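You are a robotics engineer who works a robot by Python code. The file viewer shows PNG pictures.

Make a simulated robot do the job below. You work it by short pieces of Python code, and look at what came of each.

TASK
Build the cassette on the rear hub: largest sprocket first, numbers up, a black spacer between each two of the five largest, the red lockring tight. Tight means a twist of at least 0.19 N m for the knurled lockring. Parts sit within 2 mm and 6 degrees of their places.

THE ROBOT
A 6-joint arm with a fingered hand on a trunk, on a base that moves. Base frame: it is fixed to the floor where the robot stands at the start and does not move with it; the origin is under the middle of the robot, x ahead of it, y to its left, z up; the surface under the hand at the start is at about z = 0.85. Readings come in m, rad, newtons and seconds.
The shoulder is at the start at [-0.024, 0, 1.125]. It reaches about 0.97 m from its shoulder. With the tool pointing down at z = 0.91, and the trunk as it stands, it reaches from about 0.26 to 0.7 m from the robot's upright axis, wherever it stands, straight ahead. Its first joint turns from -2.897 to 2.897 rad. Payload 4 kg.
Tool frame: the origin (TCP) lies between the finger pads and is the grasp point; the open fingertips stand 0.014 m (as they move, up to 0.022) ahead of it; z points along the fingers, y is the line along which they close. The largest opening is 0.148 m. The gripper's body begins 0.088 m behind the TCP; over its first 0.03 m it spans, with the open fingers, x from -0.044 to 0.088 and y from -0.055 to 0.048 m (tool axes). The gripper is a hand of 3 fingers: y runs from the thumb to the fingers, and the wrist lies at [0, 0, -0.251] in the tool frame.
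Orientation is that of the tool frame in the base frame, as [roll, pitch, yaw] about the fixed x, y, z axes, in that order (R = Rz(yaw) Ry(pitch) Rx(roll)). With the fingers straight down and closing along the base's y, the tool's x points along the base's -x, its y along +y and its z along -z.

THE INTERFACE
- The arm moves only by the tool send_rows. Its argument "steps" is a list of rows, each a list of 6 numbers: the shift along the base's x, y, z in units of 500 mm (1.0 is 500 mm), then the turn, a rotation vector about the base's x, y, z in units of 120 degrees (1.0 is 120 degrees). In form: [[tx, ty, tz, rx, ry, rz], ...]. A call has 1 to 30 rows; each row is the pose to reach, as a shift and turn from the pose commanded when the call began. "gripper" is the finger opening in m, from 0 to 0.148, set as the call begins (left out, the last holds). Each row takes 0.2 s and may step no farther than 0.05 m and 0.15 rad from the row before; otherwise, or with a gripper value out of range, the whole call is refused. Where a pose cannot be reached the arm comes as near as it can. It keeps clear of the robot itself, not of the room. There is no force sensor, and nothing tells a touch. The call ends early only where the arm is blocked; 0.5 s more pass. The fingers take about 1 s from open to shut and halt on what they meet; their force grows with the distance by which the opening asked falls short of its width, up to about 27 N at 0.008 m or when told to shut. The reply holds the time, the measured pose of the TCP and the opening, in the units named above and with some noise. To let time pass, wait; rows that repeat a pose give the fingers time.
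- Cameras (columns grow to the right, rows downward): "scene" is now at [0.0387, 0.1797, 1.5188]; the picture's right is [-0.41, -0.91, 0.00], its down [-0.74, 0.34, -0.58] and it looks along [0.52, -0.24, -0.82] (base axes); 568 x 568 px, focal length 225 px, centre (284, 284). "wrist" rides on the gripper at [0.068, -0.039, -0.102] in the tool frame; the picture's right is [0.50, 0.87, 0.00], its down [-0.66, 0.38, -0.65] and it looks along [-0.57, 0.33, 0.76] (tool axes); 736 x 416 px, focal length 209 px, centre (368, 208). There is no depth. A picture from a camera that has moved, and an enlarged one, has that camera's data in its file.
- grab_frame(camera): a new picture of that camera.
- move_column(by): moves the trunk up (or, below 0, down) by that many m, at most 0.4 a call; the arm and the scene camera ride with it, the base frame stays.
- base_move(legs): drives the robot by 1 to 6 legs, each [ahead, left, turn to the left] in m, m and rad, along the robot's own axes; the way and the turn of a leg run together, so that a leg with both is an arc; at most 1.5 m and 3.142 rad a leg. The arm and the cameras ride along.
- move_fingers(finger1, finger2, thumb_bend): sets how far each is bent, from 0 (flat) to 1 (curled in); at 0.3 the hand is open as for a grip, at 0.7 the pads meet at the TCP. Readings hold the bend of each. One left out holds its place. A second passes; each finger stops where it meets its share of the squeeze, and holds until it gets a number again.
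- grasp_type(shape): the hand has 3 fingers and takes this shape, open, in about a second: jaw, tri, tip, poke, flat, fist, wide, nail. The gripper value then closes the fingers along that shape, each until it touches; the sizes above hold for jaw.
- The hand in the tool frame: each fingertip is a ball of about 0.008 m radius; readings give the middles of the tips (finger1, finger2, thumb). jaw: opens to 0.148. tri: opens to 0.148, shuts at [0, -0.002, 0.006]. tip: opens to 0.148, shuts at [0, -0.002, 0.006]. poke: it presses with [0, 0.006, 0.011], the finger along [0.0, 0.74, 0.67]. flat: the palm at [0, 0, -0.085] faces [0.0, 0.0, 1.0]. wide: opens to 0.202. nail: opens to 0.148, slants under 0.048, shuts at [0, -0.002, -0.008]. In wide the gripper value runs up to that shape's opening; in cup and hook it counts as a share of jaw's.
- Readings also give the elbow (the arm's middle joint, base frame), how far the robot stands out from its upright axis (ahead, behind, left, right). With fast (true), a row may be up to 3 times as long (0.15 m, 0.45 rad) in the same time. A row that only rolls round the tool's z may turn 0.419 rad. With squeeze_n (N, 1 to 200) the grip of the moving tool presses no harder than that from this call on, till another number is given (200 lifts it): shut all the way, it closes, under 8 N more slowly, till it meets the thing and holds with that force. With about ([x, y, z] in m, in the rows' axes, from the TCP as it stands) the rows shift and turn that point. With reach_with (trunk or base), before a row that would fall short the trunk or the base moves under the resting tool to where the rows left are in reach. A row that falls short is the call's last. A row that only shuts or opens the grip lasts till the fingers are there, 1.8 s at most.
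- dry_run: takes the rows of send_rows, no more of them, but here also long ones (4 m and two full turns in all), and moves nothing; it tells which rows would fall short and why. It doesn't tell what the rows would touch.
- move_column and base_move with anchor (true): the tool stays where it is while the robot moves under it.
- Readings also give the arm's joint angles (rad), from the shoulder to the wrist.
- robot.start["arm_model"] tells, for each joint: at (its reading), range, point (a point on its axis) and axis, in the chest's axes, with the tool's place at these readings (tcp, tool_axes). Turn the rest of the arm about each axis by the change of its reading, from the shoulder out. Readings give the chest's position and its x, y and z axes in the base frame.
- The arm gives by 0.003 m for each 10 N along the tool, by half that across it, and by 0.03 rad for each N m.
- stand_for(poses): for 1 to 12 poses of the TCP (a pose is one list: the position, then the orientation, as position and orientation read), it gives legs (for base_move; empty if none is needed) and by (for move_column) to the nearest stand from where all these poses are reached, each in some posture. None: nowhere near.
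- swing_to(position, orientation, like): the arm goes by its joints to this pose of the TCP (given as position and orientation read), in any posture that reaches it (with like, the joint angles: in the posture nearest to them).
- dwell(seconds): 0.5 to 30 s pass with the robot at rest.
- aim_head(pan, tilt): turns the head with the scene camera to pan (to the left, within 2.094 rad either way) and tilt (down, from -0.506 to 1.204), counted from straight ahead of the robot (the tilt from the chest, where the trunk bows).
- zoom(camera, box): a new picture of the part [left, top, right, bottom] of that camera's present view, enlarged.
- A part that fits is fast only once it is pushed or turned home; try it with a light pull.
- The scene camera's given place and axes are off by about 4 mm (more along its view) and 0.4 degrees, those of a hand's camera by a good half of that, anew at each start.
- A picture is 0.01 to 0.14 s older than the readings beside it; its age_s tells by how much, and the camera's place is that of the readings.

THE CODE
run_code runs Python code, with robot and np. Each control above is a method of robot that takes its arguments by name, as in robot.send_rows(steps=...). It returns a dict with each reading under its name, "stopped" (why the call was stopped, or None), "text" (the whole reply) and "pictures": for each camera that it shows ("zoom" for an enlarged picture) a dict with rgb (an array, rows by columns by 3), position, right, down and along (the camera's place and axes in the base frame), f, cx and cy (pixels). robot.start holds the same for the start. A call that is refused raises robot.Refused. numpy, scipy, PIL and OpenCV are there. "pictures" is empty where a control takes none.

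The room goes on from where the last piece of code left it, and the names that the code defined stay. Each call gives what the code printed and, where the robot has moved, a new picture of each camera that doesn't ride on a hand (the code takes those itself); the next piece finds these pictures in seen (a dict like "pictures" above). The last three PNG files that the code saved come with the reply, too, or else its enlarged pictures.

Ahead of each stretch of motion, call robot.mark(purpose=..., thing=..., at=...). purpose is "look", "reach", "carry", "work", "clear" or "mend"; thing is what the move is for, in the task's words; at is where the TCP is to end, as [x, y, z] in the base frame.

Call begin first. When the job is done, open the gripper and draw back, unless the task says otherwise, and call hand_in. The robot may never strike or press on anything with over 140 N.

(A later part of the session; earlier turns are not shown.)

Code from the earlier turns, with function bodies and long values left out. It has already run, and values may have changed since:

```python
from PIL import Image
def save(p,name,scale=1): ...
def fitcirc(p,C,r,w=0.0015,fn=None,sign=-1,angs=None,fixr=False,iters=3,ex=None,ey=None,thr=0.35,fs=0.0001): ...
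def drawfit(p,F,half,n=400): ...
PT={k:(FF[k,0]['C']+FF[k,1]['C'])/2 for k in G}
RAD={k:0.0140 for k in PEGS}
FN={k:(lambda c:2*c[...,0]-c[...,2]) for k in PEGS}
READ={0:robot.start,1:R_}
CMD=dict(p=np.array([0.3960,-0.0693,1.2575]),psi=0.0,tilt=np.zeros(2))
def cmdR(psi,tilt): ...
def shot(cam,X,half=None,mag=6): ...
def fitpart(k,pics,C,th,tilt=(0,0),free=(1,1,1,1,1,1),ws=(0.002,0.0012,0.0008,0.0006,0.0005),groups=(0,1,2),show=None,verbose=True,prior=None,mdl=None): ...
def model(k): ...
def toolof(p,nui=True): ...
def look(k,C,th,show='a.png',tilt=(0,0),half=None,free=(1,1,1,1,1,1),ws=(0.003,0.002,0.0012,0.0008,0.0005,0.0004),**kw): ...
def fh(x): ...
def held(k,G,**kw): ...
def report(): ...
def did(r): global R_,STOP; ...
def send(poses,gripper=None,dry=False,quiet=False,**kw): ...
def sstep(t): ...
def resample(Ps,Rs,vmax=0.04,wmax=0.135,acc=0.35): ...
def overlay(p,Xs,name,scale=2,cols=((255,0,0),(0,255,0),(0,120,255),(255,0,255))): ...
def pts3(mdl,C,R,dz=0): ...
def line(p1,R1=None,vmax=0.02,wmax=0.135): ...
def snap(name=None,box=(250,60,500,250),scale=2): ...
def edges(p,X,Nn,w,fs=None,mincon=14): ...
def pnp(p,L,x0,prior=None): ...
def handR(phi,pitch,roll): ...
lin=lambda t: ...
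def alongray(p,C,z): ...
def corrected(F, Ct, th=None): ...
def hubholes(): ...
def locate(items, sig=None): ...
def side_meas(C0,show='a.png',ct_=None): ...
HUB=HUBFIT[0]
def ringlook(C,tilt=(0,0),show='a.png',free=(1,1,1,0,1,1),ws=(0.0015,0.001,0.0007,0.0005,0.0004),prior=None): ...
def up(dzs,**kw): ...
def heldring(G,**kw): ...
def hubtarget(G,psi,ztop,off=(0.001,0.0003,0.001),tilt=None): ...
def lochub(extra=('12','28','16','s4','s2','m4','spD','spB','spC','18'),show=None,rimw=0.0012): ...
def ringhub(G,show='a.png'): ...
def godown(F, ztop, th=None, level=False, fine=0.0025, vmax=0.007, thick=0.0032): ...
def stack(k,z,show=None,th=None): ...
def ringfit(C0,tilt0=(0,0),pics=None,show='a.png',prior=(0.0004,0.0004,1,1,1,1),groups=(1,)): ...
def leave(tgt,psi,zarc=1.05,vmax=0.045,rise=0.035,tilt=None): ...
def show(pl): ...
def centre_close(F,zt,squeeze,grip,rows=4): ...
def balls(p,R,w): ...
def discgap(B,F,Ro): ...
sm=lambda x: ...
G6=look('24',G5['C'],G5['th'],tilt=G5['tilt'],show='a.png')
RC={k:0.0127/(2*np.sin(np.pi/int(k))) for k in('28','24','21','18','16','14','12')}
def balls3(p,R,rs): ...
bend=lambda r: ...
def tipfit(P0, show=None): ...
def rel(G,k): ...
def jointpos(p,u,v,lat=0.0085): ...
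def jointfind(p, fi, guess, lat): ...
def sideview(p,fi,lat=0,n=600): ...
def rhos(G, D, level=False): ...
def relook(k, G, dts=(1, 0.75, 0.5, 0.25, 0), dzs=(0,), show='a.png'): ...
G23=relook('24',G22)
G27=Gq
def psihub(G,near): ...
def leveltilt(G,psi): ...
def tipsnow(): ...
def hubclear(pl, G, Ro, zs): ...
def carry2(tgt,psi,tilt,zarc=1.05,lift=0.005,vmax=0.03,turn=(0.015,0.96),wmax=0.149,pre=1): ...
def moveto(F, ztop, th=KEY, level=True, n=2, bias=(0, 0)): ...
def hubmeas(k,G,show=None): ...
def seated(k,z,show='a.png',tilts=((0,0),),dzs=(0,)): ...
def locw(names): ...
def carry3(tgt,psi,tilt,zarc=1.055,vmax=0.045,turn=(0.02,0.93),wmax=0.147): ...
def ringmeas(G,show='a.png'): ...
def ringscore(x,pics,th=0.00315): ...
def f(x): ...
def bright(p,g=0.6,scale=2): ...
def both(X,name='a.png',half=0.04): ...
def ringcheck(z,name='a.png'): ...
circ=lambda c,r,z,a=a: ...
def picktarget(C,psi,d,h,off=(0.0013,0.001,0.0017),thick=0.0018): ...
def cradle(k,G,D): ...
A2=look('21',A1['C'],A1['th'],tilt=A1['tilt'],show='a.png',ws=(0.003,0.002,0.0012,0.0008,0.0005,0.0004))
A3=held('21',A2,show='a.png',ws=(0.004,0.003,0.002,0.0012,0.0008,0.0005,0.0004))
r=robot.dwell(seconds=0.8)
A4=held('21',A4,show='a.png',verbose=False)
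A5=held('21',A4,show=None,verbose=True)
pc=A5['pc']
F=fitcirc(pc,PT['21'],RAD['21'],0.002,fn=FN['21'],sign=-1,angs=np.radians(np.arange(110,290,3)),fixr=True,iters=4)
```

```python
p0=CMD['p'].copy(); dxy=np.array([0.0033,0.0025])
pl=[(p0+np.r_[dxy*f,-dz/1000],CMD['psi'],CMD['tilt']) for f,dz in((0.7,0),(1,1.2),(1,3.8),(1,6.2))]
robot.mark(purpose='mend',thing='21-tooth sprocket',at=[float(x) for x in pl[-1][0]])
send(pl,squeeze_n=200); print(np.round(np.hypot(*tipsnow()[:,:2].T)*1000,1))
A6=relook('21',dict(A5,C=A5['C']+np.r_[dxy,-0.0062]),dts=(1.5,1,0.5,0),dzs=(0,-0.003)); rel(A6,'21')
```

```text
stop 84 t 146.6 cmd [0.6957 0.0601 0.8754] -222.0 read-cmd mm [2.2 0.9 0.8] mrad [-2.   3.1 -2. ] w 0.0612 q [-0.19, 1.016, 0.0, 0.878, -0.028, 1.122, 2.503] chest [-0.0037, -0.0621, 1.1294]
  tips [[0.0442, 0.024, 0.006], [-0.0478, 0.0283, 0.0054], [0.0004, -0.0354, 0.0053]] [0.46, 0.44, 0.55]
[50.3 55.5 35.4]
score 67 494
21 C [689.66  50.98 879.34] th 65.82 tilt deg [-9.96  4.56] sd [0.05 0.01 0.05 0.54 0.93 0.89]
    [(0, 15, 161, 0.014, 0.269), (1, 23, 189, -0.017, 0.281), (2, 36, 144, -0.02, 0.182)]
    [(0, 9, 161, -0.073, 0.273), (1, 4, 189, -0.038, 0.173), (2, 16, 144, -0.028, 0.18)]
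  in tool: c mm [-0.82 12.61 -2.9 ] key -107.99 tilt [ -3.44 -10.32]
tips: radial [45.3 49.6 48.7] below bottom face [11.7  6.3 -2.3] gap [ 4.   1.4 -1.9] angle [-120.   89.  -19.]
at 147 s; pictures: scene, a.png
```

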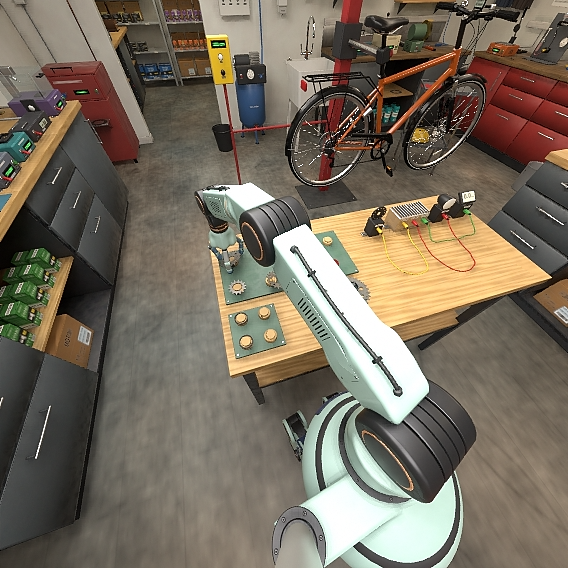

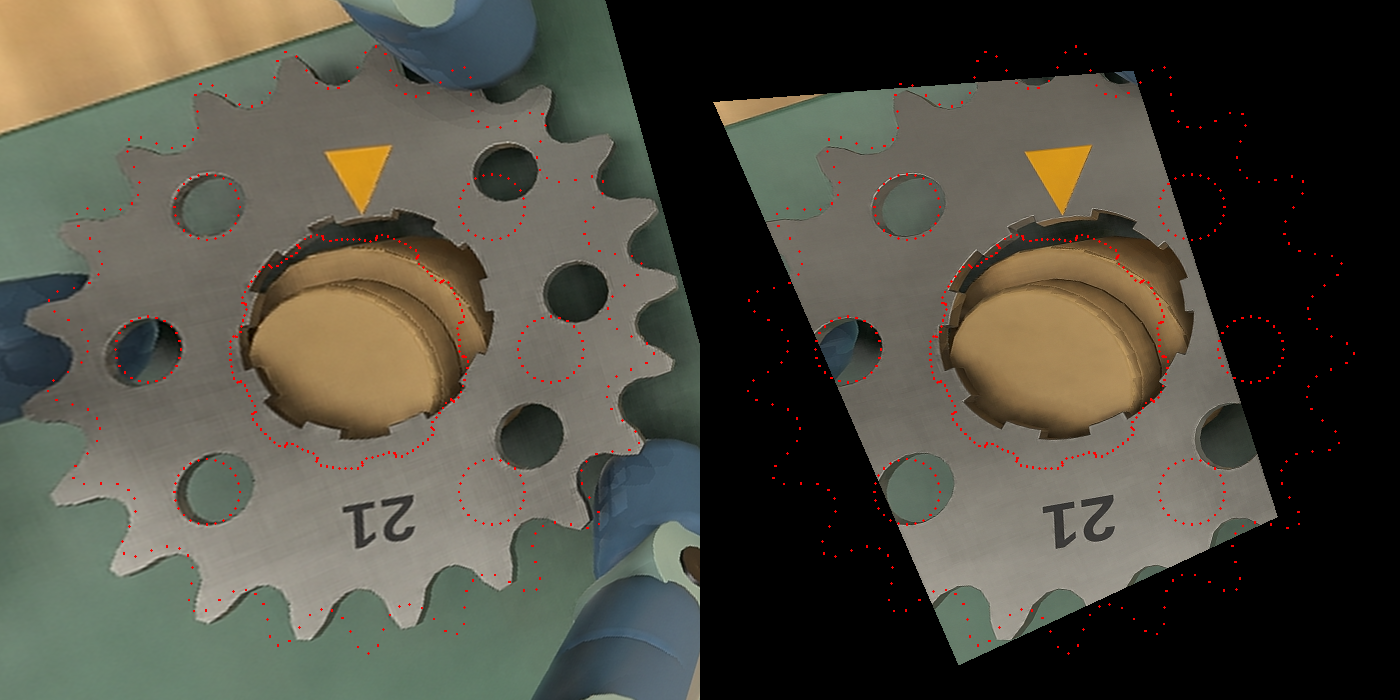

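```python
def findtilted(k,Cpeg,th,azs,tilts=(0.35,0.45),offs=(0.005,0.010),zs=(0.877,),show='a.png',pics=None):
    best=None; m,nn,g=model(k); pw=shot('wrist',np.r_[Cpeg[:2],0.877],RC[k]*1.45)
    for az in azs:
        e=np.array([np.cos(np.radians(az)),np.sin(np.radians(az))])
        for tl in tilts:
            for o in offs:
                for z in zs:
                    try: F=fitpart(k,[pw],np.r_[Cpeg[:2]+o*e,z],th,np.array([-e[1],e[0]])*tl,ws=(0.004,0.003,0.002,0.0012,0.0008),verbose=False)
                    except Exception: continue
                    X=pts3((m,),F['C'],F['R']); Nn=np.c_[nn,np.zeros(len(nn))]@F['R'].T; ee,ok=edges(pw,X,Nn,0.0008); sc=(ok&(np.abs(ee)<0.00025)).sum()
                    if best is None or sc>best[0]: best=(sc,F)
    print('score',best[0],len(m)); F=best[1]
    F=look(k,F['C'],F['th'],tilt=F['tilt'],show=show,ws=(0.0012,0.0008,0.0005,0.0004)); n=F['R'][:,2]
    F['az']=np.degrees(np.arctan2(n[1],n[0])); print('low az',F['az'],'tilt',np.degrees(np.arccos(n[2])),'off',(F['C'][:2]-Cpeg[:2])*1000); return F
A6=findtilted('21',PT['21'],70,(35,50,65)); rel(A6,'21')
ps=shot('scene',A6['C'],0.08); save(ps,'b.png',1.5)
```

```text
score 475 494
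21 C [692.31  53.9  876.34] th 74.29 tilt deg [-15.98  15.6 ] sd [0.02 0.   0.02 0.22 0.43 0.47]
    [(0, 160, 161, 0.043, 0.048), (1, 159, 189, 0.027, 0.055), (2, 135, 144, -0.053, 0.06)]
    [(0, 145, 161, 0.009, 0.026), (1, 37, 189, 0.018, 0.053), (2, 54, 144, -0.09, 0.09)]
  in tool: c mm [-0.82  8.67  0.09] key -118.34 tilt [  0.66 -21.7 ]
low az 45.684732944725404 tilt 22.33033292652328 off [7.3139 4.9339]
tips: radial [46.7 49.5 42.8] below bottom face [  8.9  11.1 -13.7] gap [1.8 5.1 3.9] angle [-131.   82.  -28.]
at 147 s; pictures: a.png, b.png
```

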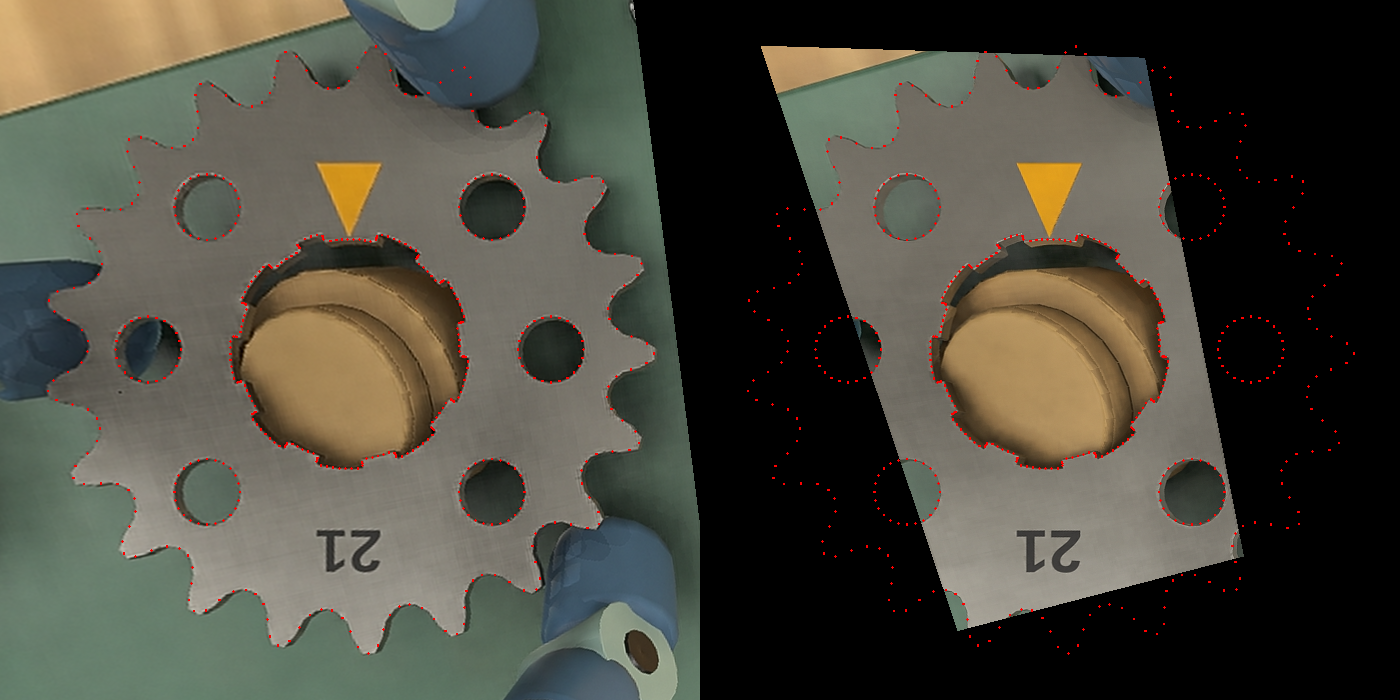

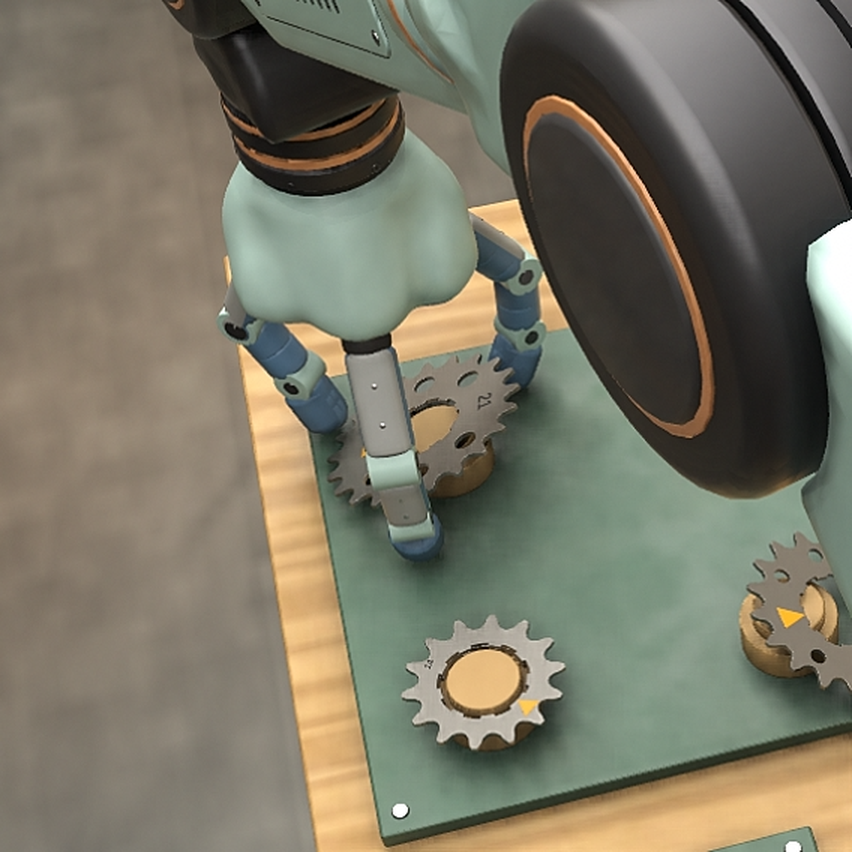

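```python
def lean(fi,r):
    r=r*1000
    return np.radians(np.interp(r,[20,25,34.4,52,58,63,70],[31,28,21,9.5,5,1.3,0]) if fi==2 else np.interp(r,[22,32,45,51.6,56.2,62.6,69.8],[50,43,34,29,26,19.3,10.5]))
def touch(k,ct,Rt,fi,r,Rk=None):
    # gap between the last link (capsule, r 8 mm) and the plate; contact point and normal in the tool frame
    Rk=RC[k] if Rk is None else Rk; a=np.radians((30,150,270)[fi]); er=np.array([np.cos(a),np.sin(a),0]); b=lean(fi,r)
    s=np.linspace(0,0.02,81); P=r*er+[0,0,0.0061]+s[:,None]*(np.sin(b)*er-[0,0,np.cos(b)])
    q=(P-ct)@Rt; rr=np.hypot(q[:,0],q[:,1]); c=np.c_[q[:,:2]*np.minimum(1,Rk/rr)[:,None],np.clip(q[:,2],-0.0018,0)]
    d=np.linalg.norm(q-c,axis=1); i=d.argmin(); return d[i]-0.008,ct+Rt@c[i],Rt@(c[i]-q[i])/d[i],-q[0,2]-0.0018,rr[0]
def contactrho(k,ct,Rt,fi):
    for r in np.arange(0.082,0.009,-0.0001):
        o=touch(k,ct,Rt,fi,r)
        if o[0]<=0: return (r,)+o[1:]
BIAS=np.array([0,-0.0008,0])
for G_,k,st in((G27,'24',68),(G23,'24',62),(A3,'21',81),(A5,'21',83),(G6,'24',39)):
    tp=np.array(READ[st]['fingertips']); print(k,st,[np.round(touch(k,G_['ct']+BIAS,G_['Rt'],i,np.hypot(*tp[i,:2]))[0]*1000,2) for i in range(3)])
az=A6['az']; e=np.array([np.cos(np.radians(az)),np.sin(np.radians(az)),0]); psi=az-270; Rg=cmdR(psi,(0,0))
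for d in(0.030,0.032,0.034,0.036):
    T=np.r_[(A6['C']+d*e)[:2],A6['C'][2]-0.8767+0.8685+0.0061]; ct=Rg.T@(A6['C']-T); Rt=Rg.T@A6['R']
    r,c,n,h,D=contactrho('21',ct,Rt,0); cg=ct-Rt[:,2]*0.0009
    print(d,'rho',round(r*1000,1),'contact low of cg',round((cg-c)[1]*1000,1),'normal',np.round(n,2),'h',round(h*1000,1),'D-R',round((D-RC['21'])*1000,1))
```

```text
24 68 [np.float64(1.22), np.float64(-0.48), np.float64(-0.06)]
24 62 [np.float64(0.04), np.float64(-0.15), np.float64(5.19)]
21 81 [np.float64(-0.93), np.float64(0.04), np.float64(0.41)]
21 83 [np.float64(0.49), np.float64(-0.82), np.float64(0.21)]
24 39 [np.float64(0.01), np.float64(-0.17), np.float64(0.28)]
0.03 rho 56.4 contact low of cg 2.4 normal [-0.91 -0.1  -0.4 ] h 5.1 D-R 6.5
0.032 rho 56.6 contact low of cg 4.1 normal [-0.92 -0.05 -0.39] h 4.4 D-R 6.8
0.034 rho 56.6 contact low of cg 5.8 normal [-0.92 -0.   -0.39] h 3.6 D-R 7.1
0.036 rho 56.6 contact low of cg 7.6 normal [-0.92  0.05 -0.38] h 2.9 D-R 7.5
at 147 s; pictures: none, as the robot has not moved
```

```python
t,R=toolof(A6['pw']); OFF=t-CMD['p']; d=0.0335
pg=np.r_[(A6['C']+d*e)[:2],A6['C'][2]-0.8767+0.8687+0.0061]-OFF; print(pg-CMD['p'],psi,OFF)
robot.mark(purpose='mend',thing='21-tooth sprocket',at=[float(x) for x in pg])
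p0=CMD['p'].copy()
send([(p0+(pg-p0)*np.array([f,f,fz]),CMD['psi']+(psi-CMD['psi'])*f,CMD['tilt']) for f,fz in((0.1,0),(0.45,0),(0.85,0.4),(1,1))],gripper=0.108,squeeze_n=7)
A7=look('21',A6['C'],A6['th'],tilt=A6['tilt'],show='a.png')
def plan(k,G,fis=(0,1,2)):
    out={}
    for fi in fis:
        o=contactrho(k,G['ct']+BIAS,G['Rt'],fi)
        if o is None: print(fi,'no contact'); continue
        r,c,n,h,D=o; cg=G['ct']+BIAS-G['Rt'][:,2]*0.0009; out[fi]=r
        print(fi,'rho',round(r*1000,1),'contact-cg',np.round((c-cg)*1000,1),'normal',np.round(n,2),'h',round(h*1000,1),'D-R',round((D-RC[k])*1000,1))
    return out
def gaps(k,G):
    tp=tipsnow(); rs=np.hypot(*tp[:,:2].T); o=[touch(k,G['ct']+BIAS,G['Rt'],i,rs[i]) for i in range(3)]
    print('rho',np.round(rs*1000,1),'gap',np.round([x[0]*1000 for x in o],1),'h',np.round([x[3]*1000 for x in o],1))
rr=plan('21',A7,(0,1))
```

```text
[ 0.017   0.0181 -0.002 ] -224.3152670552746 [ 0.003  -0.0003  0.001 ]
stop 85 t 147.7 cmd [0.7127 0.0782 0.8734] -224.32 read-cmd mm [ 1.2 -0.5  1.5] mrad [-1.9  7.5 -1.5] w 0.1062 q [-0.211, 1.114, 0.0, 0.682, -0.03, 1.222, 2.56] chest [-0.0036, -0.0621, 1.1294]
  tips [[0.0529, 0.0306, 0.0062], [-0.0535, 0.0316, 0.0059], [0.0001, -0.0624, 0.0061]] [0.41, 0.41, 0.42]
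21 C [691.08  54.54 877.67] th 74.17 tilt deg [-16.15  15.71] sd [0.02 0.   0.02 0.23 0.4  0.41]
    [(0, 160, 161, 0.036, 0.045), (1, 181, 189, 0.022, 0.043), (2, 142, 144, -0.069, 0.071)]
    [(0, 158, 161, 0.009, 0.021), (1, 55, 189, 0.008, 0.037), (2, 68, 144, -0.096, 0.096)]
  in tool: c mm [-0.27 32.35 -2.28] key -120.58 tilt [ -0.24 -21.69]
0 rho 56.0 contact-cg [42.4 -3.9  2.4] normal [-0.91 -0.06 -0.4 ] h 4.8 D-R 6.6
1 rho 56.8 contact-cg [-42.4  -3.5   2.6] normal [ 0.92 -0.06 -0.39] h 4.6 D-R 6.7
at 148 s; pictures: scene, a.png
```

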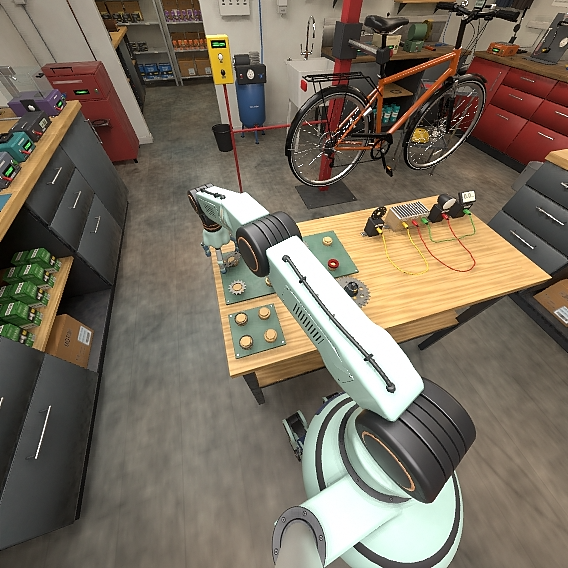

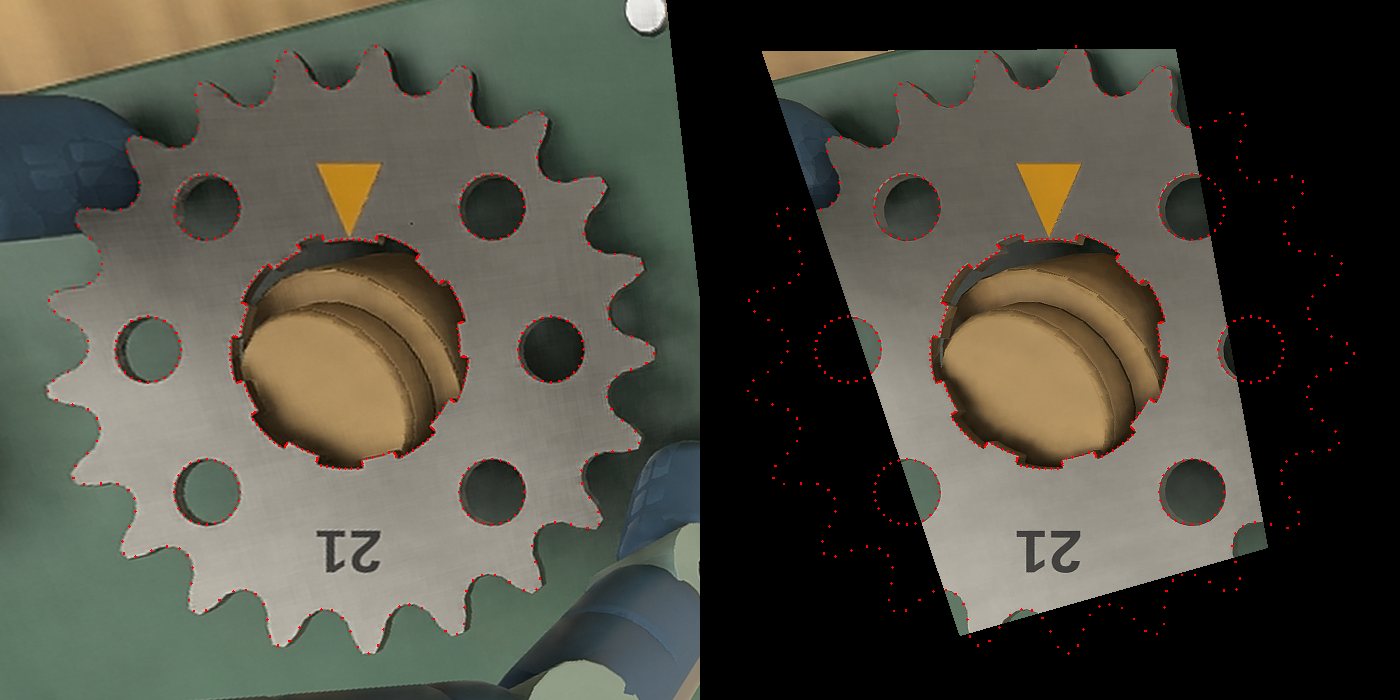

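```python
send([(CMD['p']+0.0017*e,CMD['psi'],CMD['tilt'])])
A7=look('21',A7['C'],A7['th'],tilt=A7['tilt'],show=None,verbose=False); rr=plan('21',A7,(0,1))
r=robot.move_fingers(finger1=float(bend(rr[0]-0.0012)),finger2=float(bend(rr[1]-0.0012))); did(r); report()
A8=look('21',A7['C'],A7['th'],tilt=A7['tilt'],show='a.png',ws=(0.003,0.002,0.0012,0.0008,0.0005,0.0004)); gaps('21',A8)
```

```text
stop 86 t 148.1 cmd [0.7139 0.0794 0.8734] -224.32 read-cmd mm [ 1.7 -1.9  1.3] mrad [-0.5  6.1 -1.5] w 0.1062 q [-0.211, 1.121, 0.0, 0.667, -0.03, 1.229, 2.56] chest [-0.0036, -0.0621, 1.1294]
  tips [[0.0529, 0.0306, 0.0062], [-0.0535, 0.0316, 0.0059], [0.0001, -0.0624, 0.0061]] [0.41, 0.41, 0.42]
  in tool: c mm [-0.84 33.55 -2.17] key -120.6 tilt [ -0.25 -21.75]
0 rho 55.5 contact-cg [42.2 -5.2  2.9] normal [-0.92 -0.03 -0.4 ] h 4.2 D-R 6.9
1 rho 57.6 contact-cg [-42.3  -4.2   2.9] normal [ 0.93 -0.03 -0.37] h 4.1 D-R 6.9
stop 87 t 149.2 cmd [0.7139 0.0794 0.8734] -224.32 read-cmd mm [ 1.7 -1.9  1.2] mrad [-1.2  5.4 -1.5] w 0.0859 q [-0.211, 1.121, 0.0, 0.668, -0.03, 1.227, 2.559] chest [-0.0037, -0.0621, 1.1294]
  tips [[0.0464, 0.0274, 0.006], [-0.0509, 0.0288, 0.0058], [0.0001, -0.0624, 0.0061]] [0.45, 0.42, 0.42]
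21 C [691.53  57.15 876.64] th 74.79 tilt deg [-16.3   14.81] sd [0.02 0.   0.02 0.22 0.38 0.4 ]
    [(0, 159, 161, 0.025, 0.037), (1, 177, 189, 0.017, 0.045), (2, 142, 144, -0.068, 0.072)]
    [(0, 150, 161, 0.01, 0.024), (1, 55, 189, -0.003, 0.032), (2, 61, 144, -0.1, 0.1)]
  in tool: c mm [-1.99 32.53 -2.34] key -120.92 tilt [ -0.98 -21.35]
rho [53.9 58.5 62.4] gap [ 0.  -0.5 47.1] h [  5.1   4.3 -29. ]
at 149 s; pictures: scene, a.png
```

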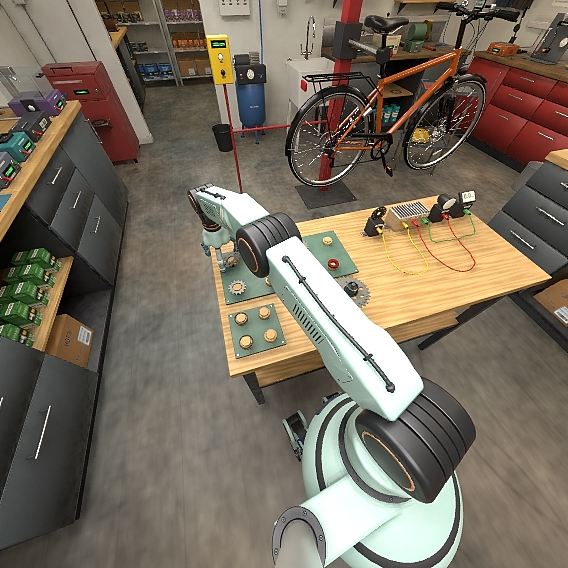

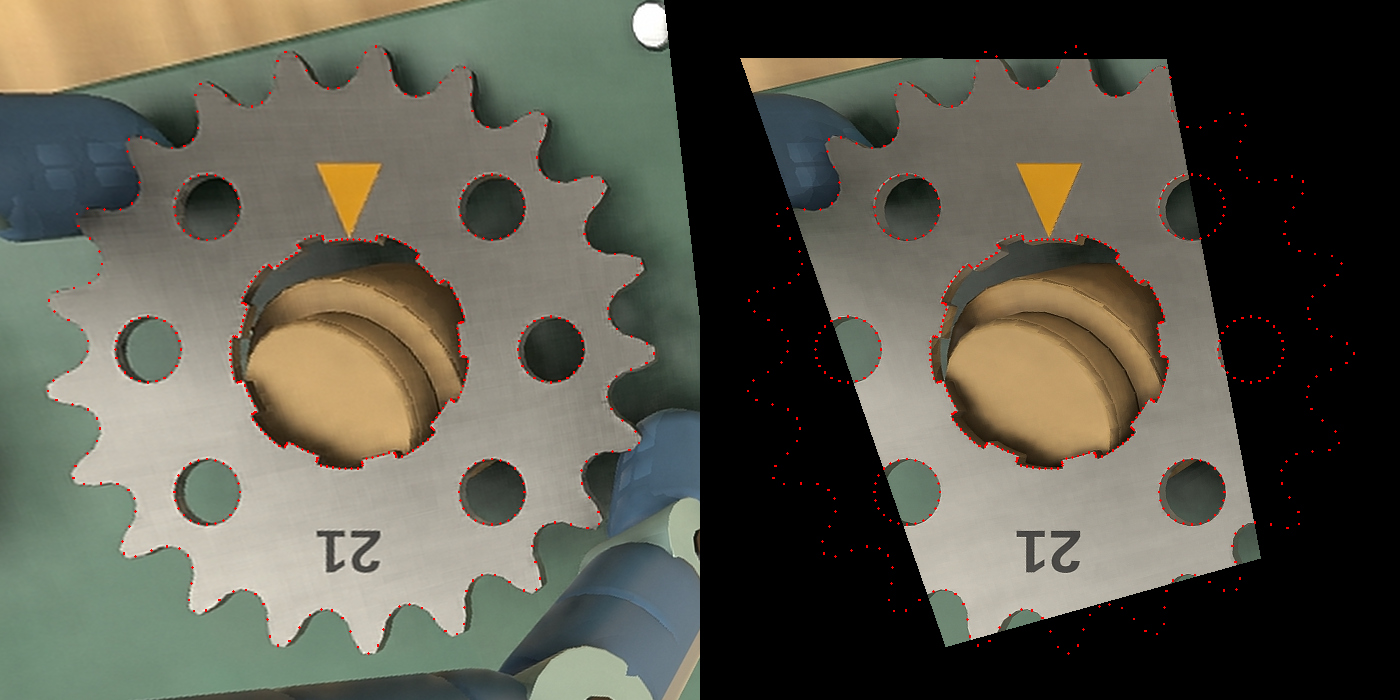

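```python
p0=CMD['p'].copy(); dl=np.array([0,0,0.0042])-0.001*e
robot.mark(purpose='mend',thing='21-tooth sprocket',at=[float(x) for x in p0+dl])
send([(p0+dl*f,CMD['psi'],CMD['tilt']) for f in(0.3,0.7,1.0)])
A9=relook('21',A8,dzs=(0,0.003)); gaps('21',A9)
```

```text
stop 88 t 150.2 cmd [0.7132 0.0787 0.8776] -224.32 read-cmd mm [ 0.6 -0.1  1.8] mrad [-0.5  6.1 -1.5] w 0.0854 q [-0.211, 1.11, 0.0, 0.677, -0.03, 1.229, 2.56] chest [-0.0037, -0.0621, 1.1294]
  tips [[0.0464, 0.0274, 0.006], [-0.0515, 0.0297, 0.0066], [0.0001, -0.0624, 0.0061]] [0.45, 0.42, 0.42]
score 490 494
21 C [689.69  57.1  880.53] th 75.57 tilt deg [-3.46  2.57] sd [0.02 0.   0.02 0.18 0.25 0.26]
    [(0, 157, 161, 0.034, 0.041), (1, 183, 189, 0.013, 0.044), (2, 140, 144, -0.055, 0.07)]
    [(0, 160, 161, 0.008, 0.026), (1, 74, 189, 0.003, 0.028), (2, 104, 144, -0.084, 0.085)]
  in tool: c mm [-1.76 34.09 -1.34] key -120.1 tilt [-0.82 -4.09]
rho [53.9 59.5 62.4] gap [ 0.   0.5 45.3] h [ 5.9  4.7 -1.2]
at 150 s; pictures: scene, a.png
```

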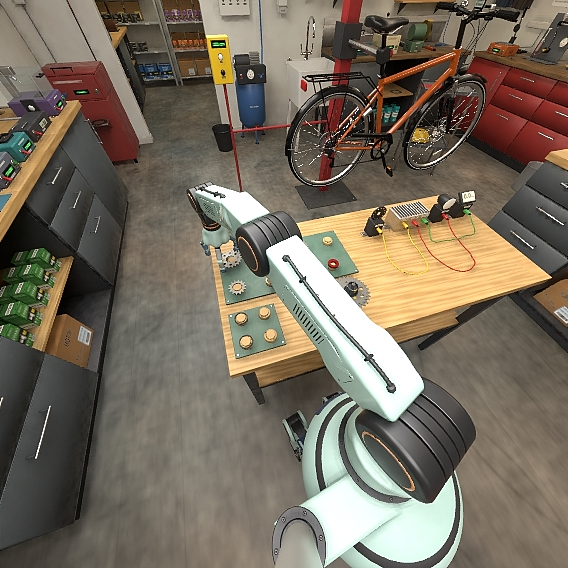

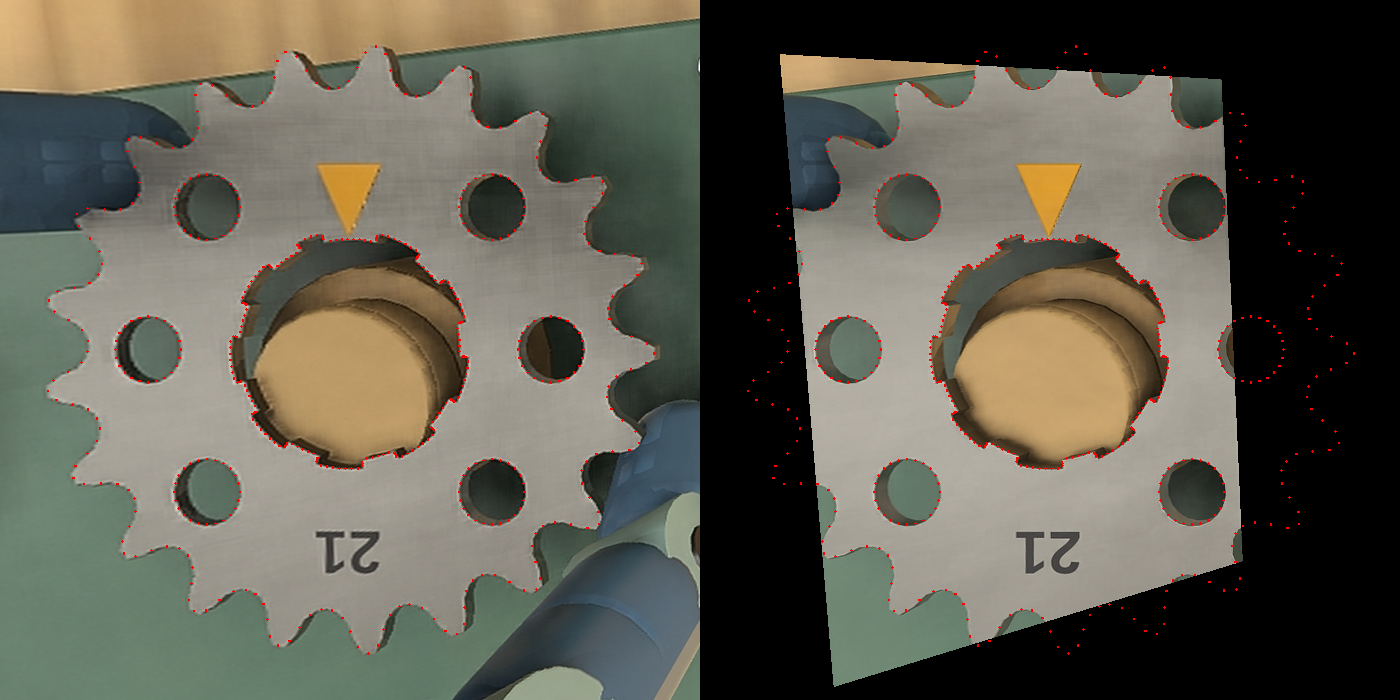

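```python
locw(['28','18','14','m1','m2'])
A9=held('21',A9,show=None,verbose=True); pc=A9['pc']
F=fitcirc(pc,PT['21'],0.0137,0.0015,fn=FN['21'],sign=-1,angs=np.radians(np.arange(-20,160,3)),fixr=True,iters=4); print(F['C'],F['n'],F['mad'])
overlay(pc,[circ(PT['21'],0.0137,0.8786),circ(PT['21'],0.015,0.8727),circ(PT['21'],0.0195,0.8727)],'a.png'); print('disc-peg',(A9['C']-F['C'])*1000,(A9['C']-PT['21'])*1000)
```

```text
28 13.95 14 13.82 m1 2.85 nui [ 0.63 -0.69  0.08  2.32  1.48  0.19] res [-0.1  0.2  0.3 -0.2  0.1 -0.2]
21 C [690.16  56.12 879.81] th 75.6 tilt deg [-3.56  2.46] sd [0.02 0.   0.02 0.18 0.25 0.26]
    [(0, 156, 161, 0.03, 0.041), (1, 183, 189, 0.022, 0.038), (2, 142, 144, -0.063, 0.07)]
    [(0, 159, 161, 0.009, 0.024), (1, 79, 189, -0.006, 0.034), (2, 103, 144, -0.078, 0.078)]
  in tool: c mm [-1.78 34.1  -1.32] key -120.1 tilt [-0.81 -4.09]
[0.6853 0.0493 0.8786] 44 0.16701058988016598
disc-peg [4.8351 6.8456 1.1812] [5.1696 7.1584 1.1812]
at 150 s; pictures: a.png
```

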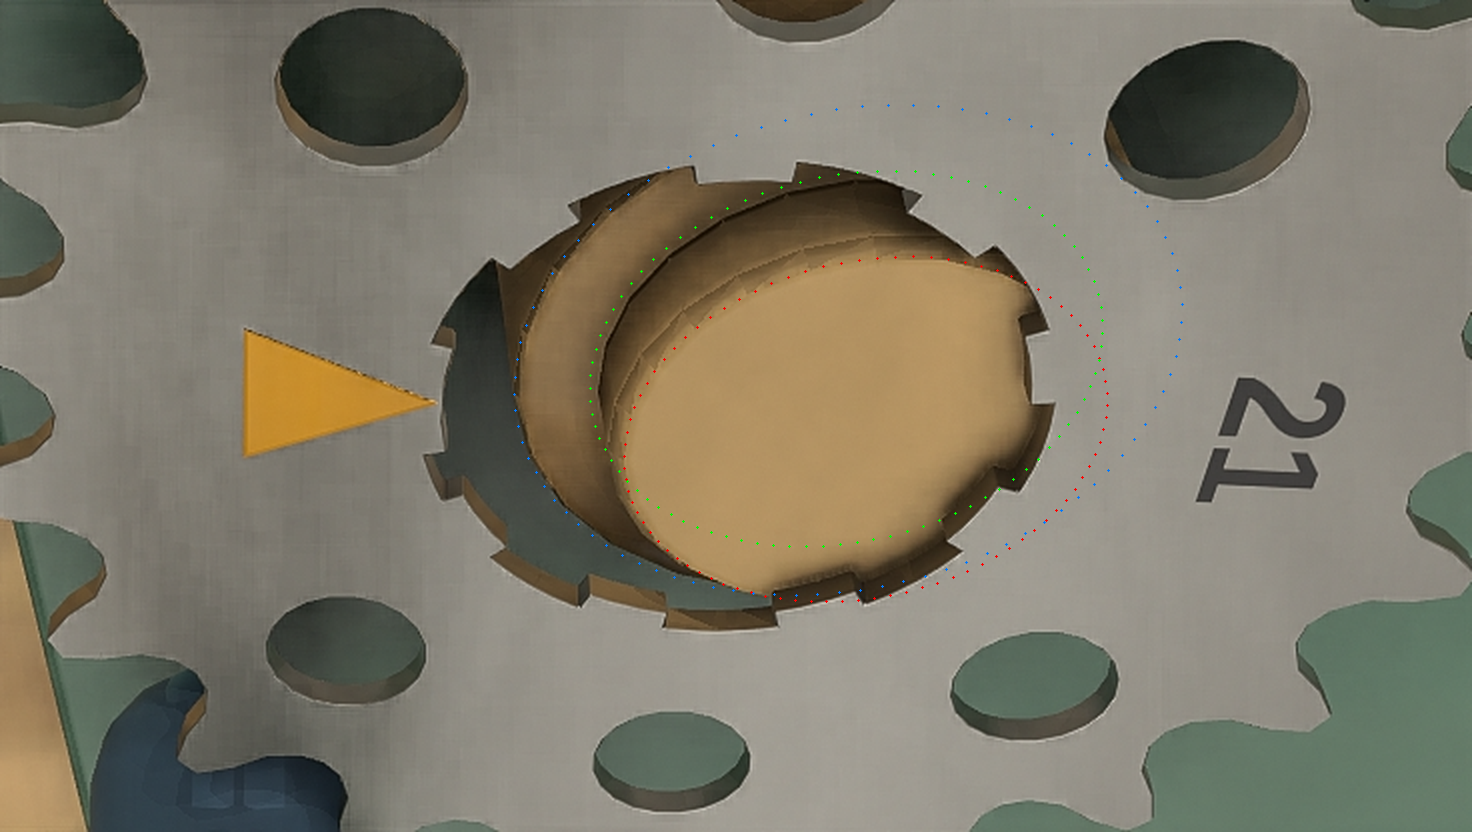

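```python
p0=CMD['p'].copy(); dxy=np.array([-0.0051,-0.0071])
pl=[(p0+np.r_[dxy*f,-dz/1000],CMD['psi'],CMD['tilt']) for f,dz in((0.25,-0.4),(0.65,-0.4),(0.97,0.2),(1,1.6),(1,3.3),(1,4.6))]
robot.mark(purpose='mend',thing='21-tooth sprocket',at=[float(x) for x in pl[-1][0]])
send(pl)
A10=relook('21',dict(A9,C=np.array([0.685,0.049,0.8746]),tilt=np.array([-0.07,0.07])),dts=(2,1,0,-1,-2),dzs=(0,-0.003)); gaps('21',A10)
```

```text
stop 89 t 151.6 cmd [0.7081 0.0716 0.873 ] -224.32 read-cmd mm [ 1.8 -0.9  2.5] mrad [-1.2  5.4 -1.5] w 0.0854 q [-0.202, 1.082, 0.0, 0.747, -0.028, 1.187, 2.552] chest [-0.0037, -0.0621, 1.1294]
  tips [[0.0464, 0.0274, 0.006], [-0.0515, 0.0297, 0.0066], [0.0001, -0.0624, 0.0061]] [0.45, 0.42, 0.42]
score 455 494
21 C [685.23  48.25 875.6 ] th 75.47 tilt deg [ 1.48 -2.29] sd [0.02 0.   0.02 0.17 0.22 0.21]
    [(0, 126, 161, 0.034, 0.048), (1, 180, 189, 0.015, 0.054), (2, 134, 144, -0.039, 0.068)]
    [(0, 130, 161, 0.003, 0.026), (1, 93, 189, 0.012, 0.031), (2, 103, 144, -0.072, 0.076)]
  in tool: c mm [-1.64 34.7  -1.07] key -119.97 tilt [-0.73  2.87]
rho [53.9 59.5 62.4] gap [ 0.1  0.6 45.9] h [ 6.3  4.9 10.2]
at 152 s; pictures: scene, a.png
```

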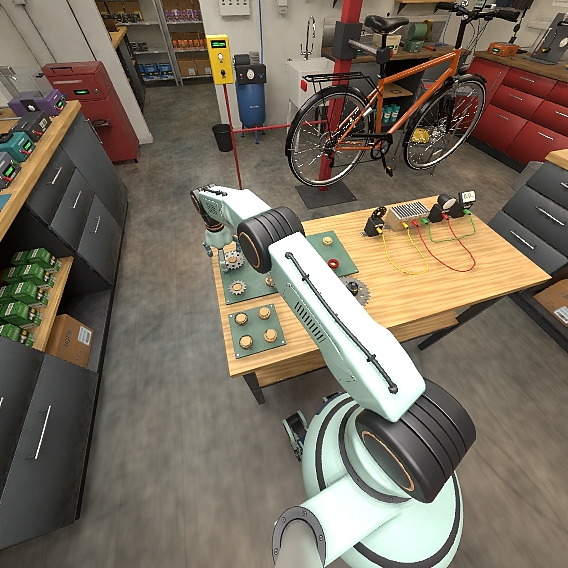

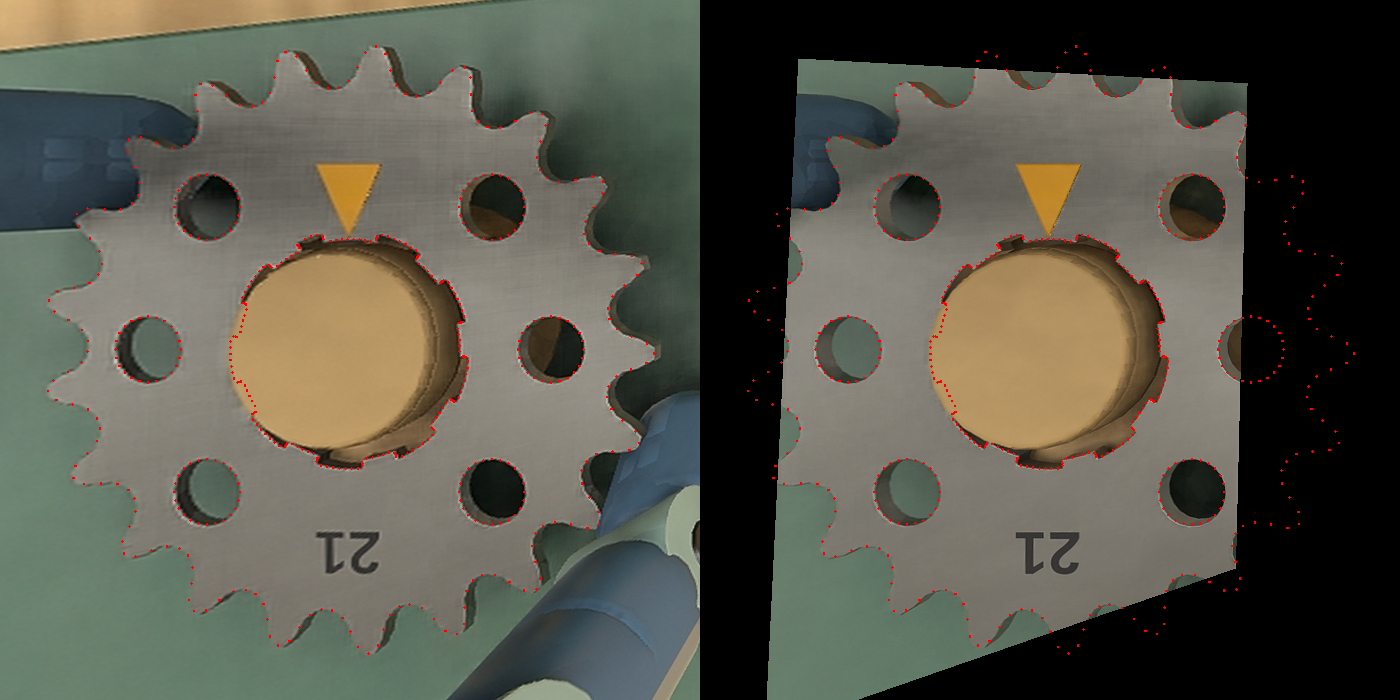

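```python
t,R=toolof(A10['pw']); ct=A10['ct']+[0,0,0.0009]
dl=CMD['R']@(ct-np.array([0,0.0215,-0.0003])); print(dl*1000); p0=CMD['p'].copy()
robot.mark(purpose='reach',thing='21-tooth sprocket',at=[float(x) for x in p0+dl])
send([(p0+dl*f,CMD['psi'],CMD['tilt']) for f in(0.05,0.45,0.85,1)],gripper=0.106)
A11=look('21',[0.685,0.049,0.8746],A10['th'],show='a.png'); rr=plan('21',A11)
```

```text
[-10.3936  -8.2966  -0.1265]
stop 90 t 153.2 cmd [0.6977 0.0633 0.8729] -224.32 read-cmd mm [1.3 0.7 1.5] mrad [-1.2  5.4 -1.5] w 0.1068 q [-0.194, 1.028, 0.0, 0.862, -0.028, 1.126, 2.545] chest [-0.0038, -0.0621, 1.1294]
  tips [[0.0518, 0.0301, 0.0055], [-0.0535, 0.0319, 0.0057], [0.0001, -0.0624, 0.0061]] [0.42, 0.41, 0.41]
21 C [685.45  46.97 874.44] th 74.93 tilt deg [-0.09  0.09] sd [0.02 0.   0.02 0.18 0.26 0.27]
    [(0, 121, 161, 0.003, 0.055), (1, 187, 189, 0.004, 0.041), (2, 142, 144, -0.063, 0.07)]
    [(0, 121, 161, -0.01, 0.026), (1, 62, 189, -0.005, 0.032), (2, 88, 144, -0.097, 0.097)]
  in tool: c mm [ 0.54 21.53 -1.41] key -119.42 tilt [-0.06  0.11]
0 rho 56.3 contact-cg [42.1  6.9  0.9] normal [-0.9  -0.15 -0.41] h 5.7 D-R 6.2
1 rho 55.1 contact-cg [-42.1   6.3   1. ] normal [ 0.89 -0.13 -0.43] h 5.6 D-R 6.1
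2 rho 27.9 contact-cg [ -0.5 -42.6   0.8] normal [ 0.01  0.9  -0.45] h 5.8 D-R 6.0
at 153 s; pictures: scene, a.png
```

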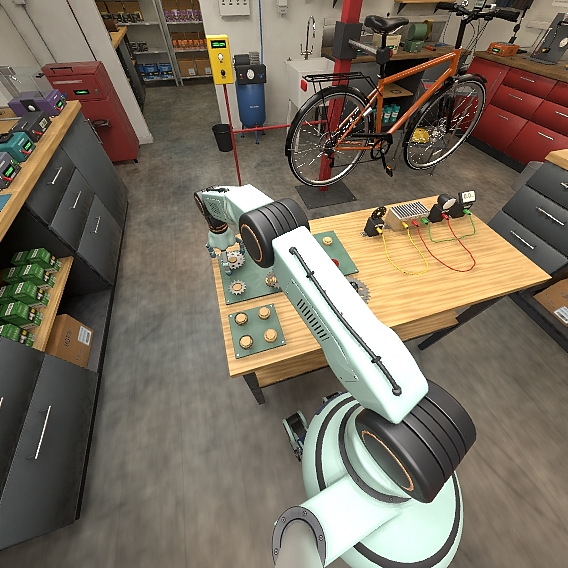

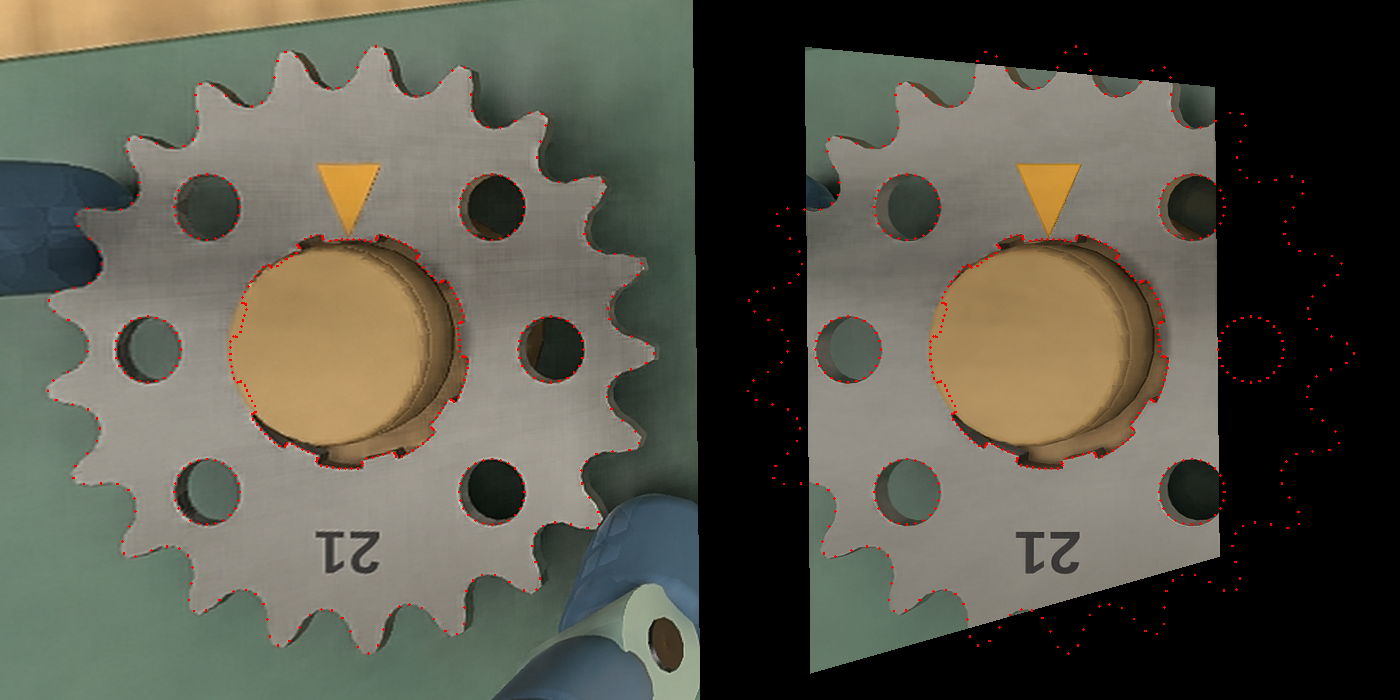

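```python
def pegoff(k,G):
    pc=G['pc']; F=fitcirc(pc,np.r_[G['C'][:2],0.8786+G['C'][2]-0.8746],0.0137,0.002,fn=FN['21'],sign=-1,iters=4); o=(G['C']-F['C']); print('part-peg world',np.round(o[:2]*1000,2),'tool',np.round((CMD['R'].T@o)[:2]*1000,2),F['n'],round(F['r']*1000,2))
pegoff('21',A11)
def fingers(f1=None,f2=None,th=None):
    a={n:float(bend(v)) for n,v in(('finger1',f1),('finger2',f2),('thumb_bend',th)) if v is not None}
    r=robot.move_fingers(**a); did(r); print('t',r['t'],'want',[None if v is None else round(v*1000,1) for v in(f1,f2,th)],'got',np.round(np.hypot(*tipsnow()[:,:2].T)*1000,1),'z',np.round(tipsnow()[:,2]*1000,1),'read-cmd',np.round((np.array(r['position'])-CMD['p'])*1000,1),r['stopped'])
N1=(rr[0]-0.0005,rr[1]-0.0012)
fingers(N1[0],N1[1],rr[2]+0.003)
A12=look('21',A11['C'],A11['th'],tilt=A11['tilt'],show='a.png',verbose=False); gaps('21',A12); pegoff('21',A12)
```

```text
part-peg world [-0.26 -1.13] tool [0.6  0.99] 105 13.86
t 154.5 want [np.float64(55.8), np.float64(53.9), np.float64(30.9)] got [55.8 54.2 44.9] z [5.1 5.3 6.1] read-cmd [1.8 3.  1.2] None
  in tool: c mm [ 0.22 20.73 -2.35] key -119.83 tilt [ 0.01 -2.88]
rho [55.8 54.2 44.9] gap [ 0.6 -0.4 14.8] h [7.  7.  3.4]
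part-peg world [0.22 1.64] tool [-0.99 -1.33] 78 13.66
at 154 s; pictures: scene, a.png
```

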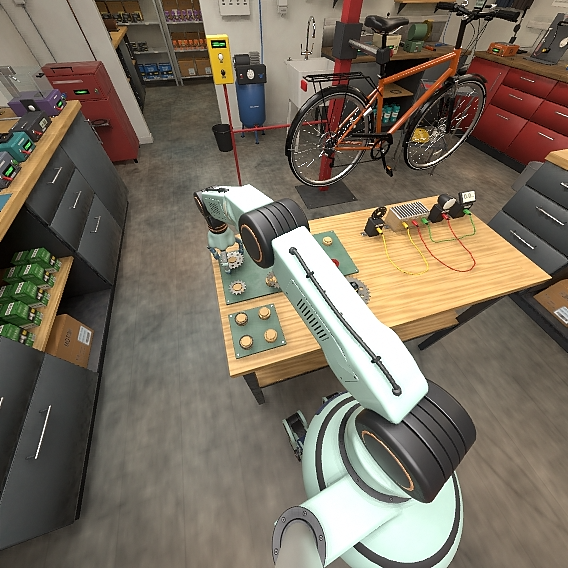

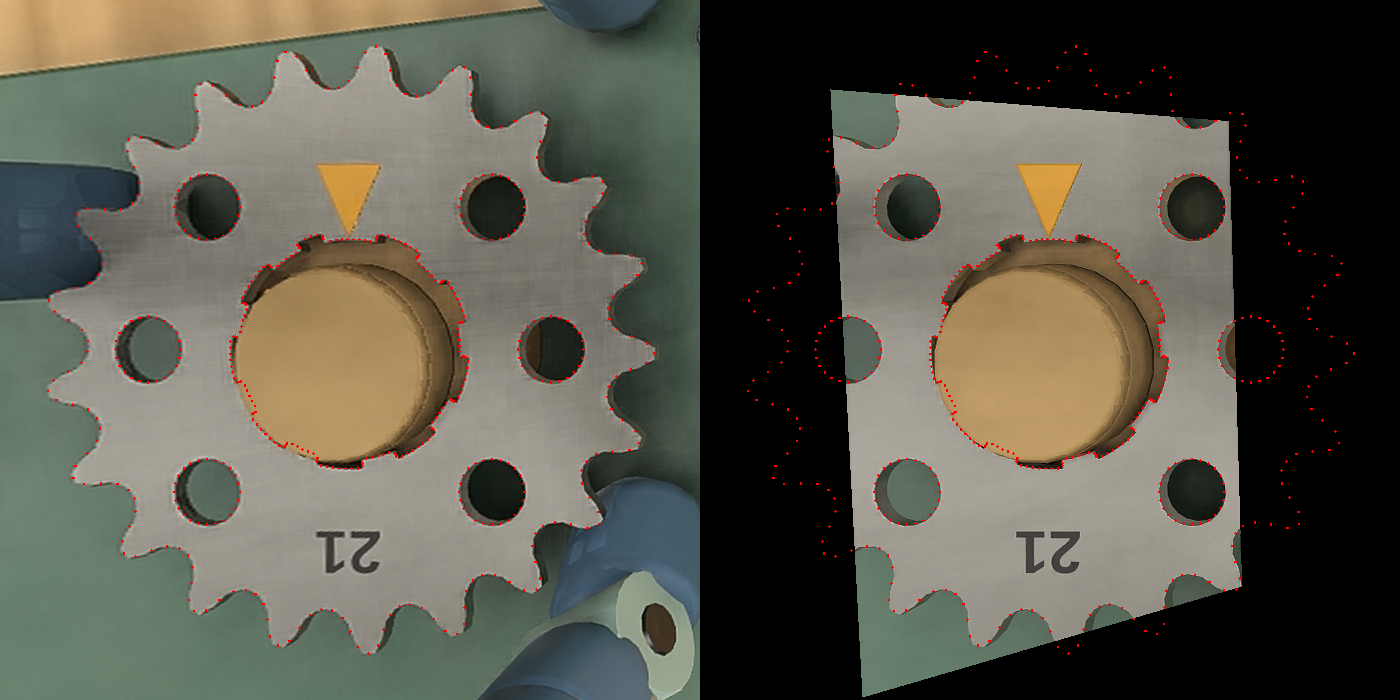

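```python
fingers(0.0580,0.0563,0.047)
up([0.0013])
A13=look('21',A11['C'],A12['th'],tilt=(0,0),show=None,verbose=False,ws=(0.003,0.002,0.0012,0.0008,0.0005,0.0004)); gaps('21',A13); pegoff('21',A13); rr=plan('21',A13)
```

```text
t 155.8 want [58.0, 56.3, 47.0] got [58.6 57.5 48.6] z [6.2 6.6 5.8] read-cmd [0.8 0.7 0.8] None
stop 93 t 156.4 cmd [0.6977 0.0633 0.8742] -224.32 read-cmd mm [1.1 0.8 1.8] mrad [-0.5  4.7 -3.5] w 0.0779 q [-0.194, 1.026, 0.0, 0.86, -0.028, 1.129, 2.545] chest [-0.0037, -0.0621, 1.1294]
  tips [[0.0505, 0.0289, 0.0066], [-0.0496, 0.0291, 0.0066], [-0.0002, -0.0486, 0.0058]] [0.43, 0.43, 0.48]
  in tool: c mm [ 0.23 22.48  0.17] key -120.05 tilt [-0.11  0.13]
rho [58.2 57.5 48.6] gap [ 1.1  0.9 20. ] h [4.2 4.  4.3]
part-peg world [-0.98 -1.54] tool [0.37 1.78] 96 13.81
0 rho 56.8 contact-cg [42.2  5.9  0.8] normal [-0.9  -0.13 -0.42] h 4.2 D-R 6.8
1 rho 56.4 contact-cg [-42.2   5.8   1. ] normal [ 0.91 -0.12 -0.39] h 4.0 D-R 6.9
2 rho 27.7 contact-cg [ -0.2 -42.6   0.8] normal [ 0.    0.89 -0.45] h 4.2 D-R 6.8
at 156 s; pictures: scene, 1261_zoom.png, 1263_zoom.png
```

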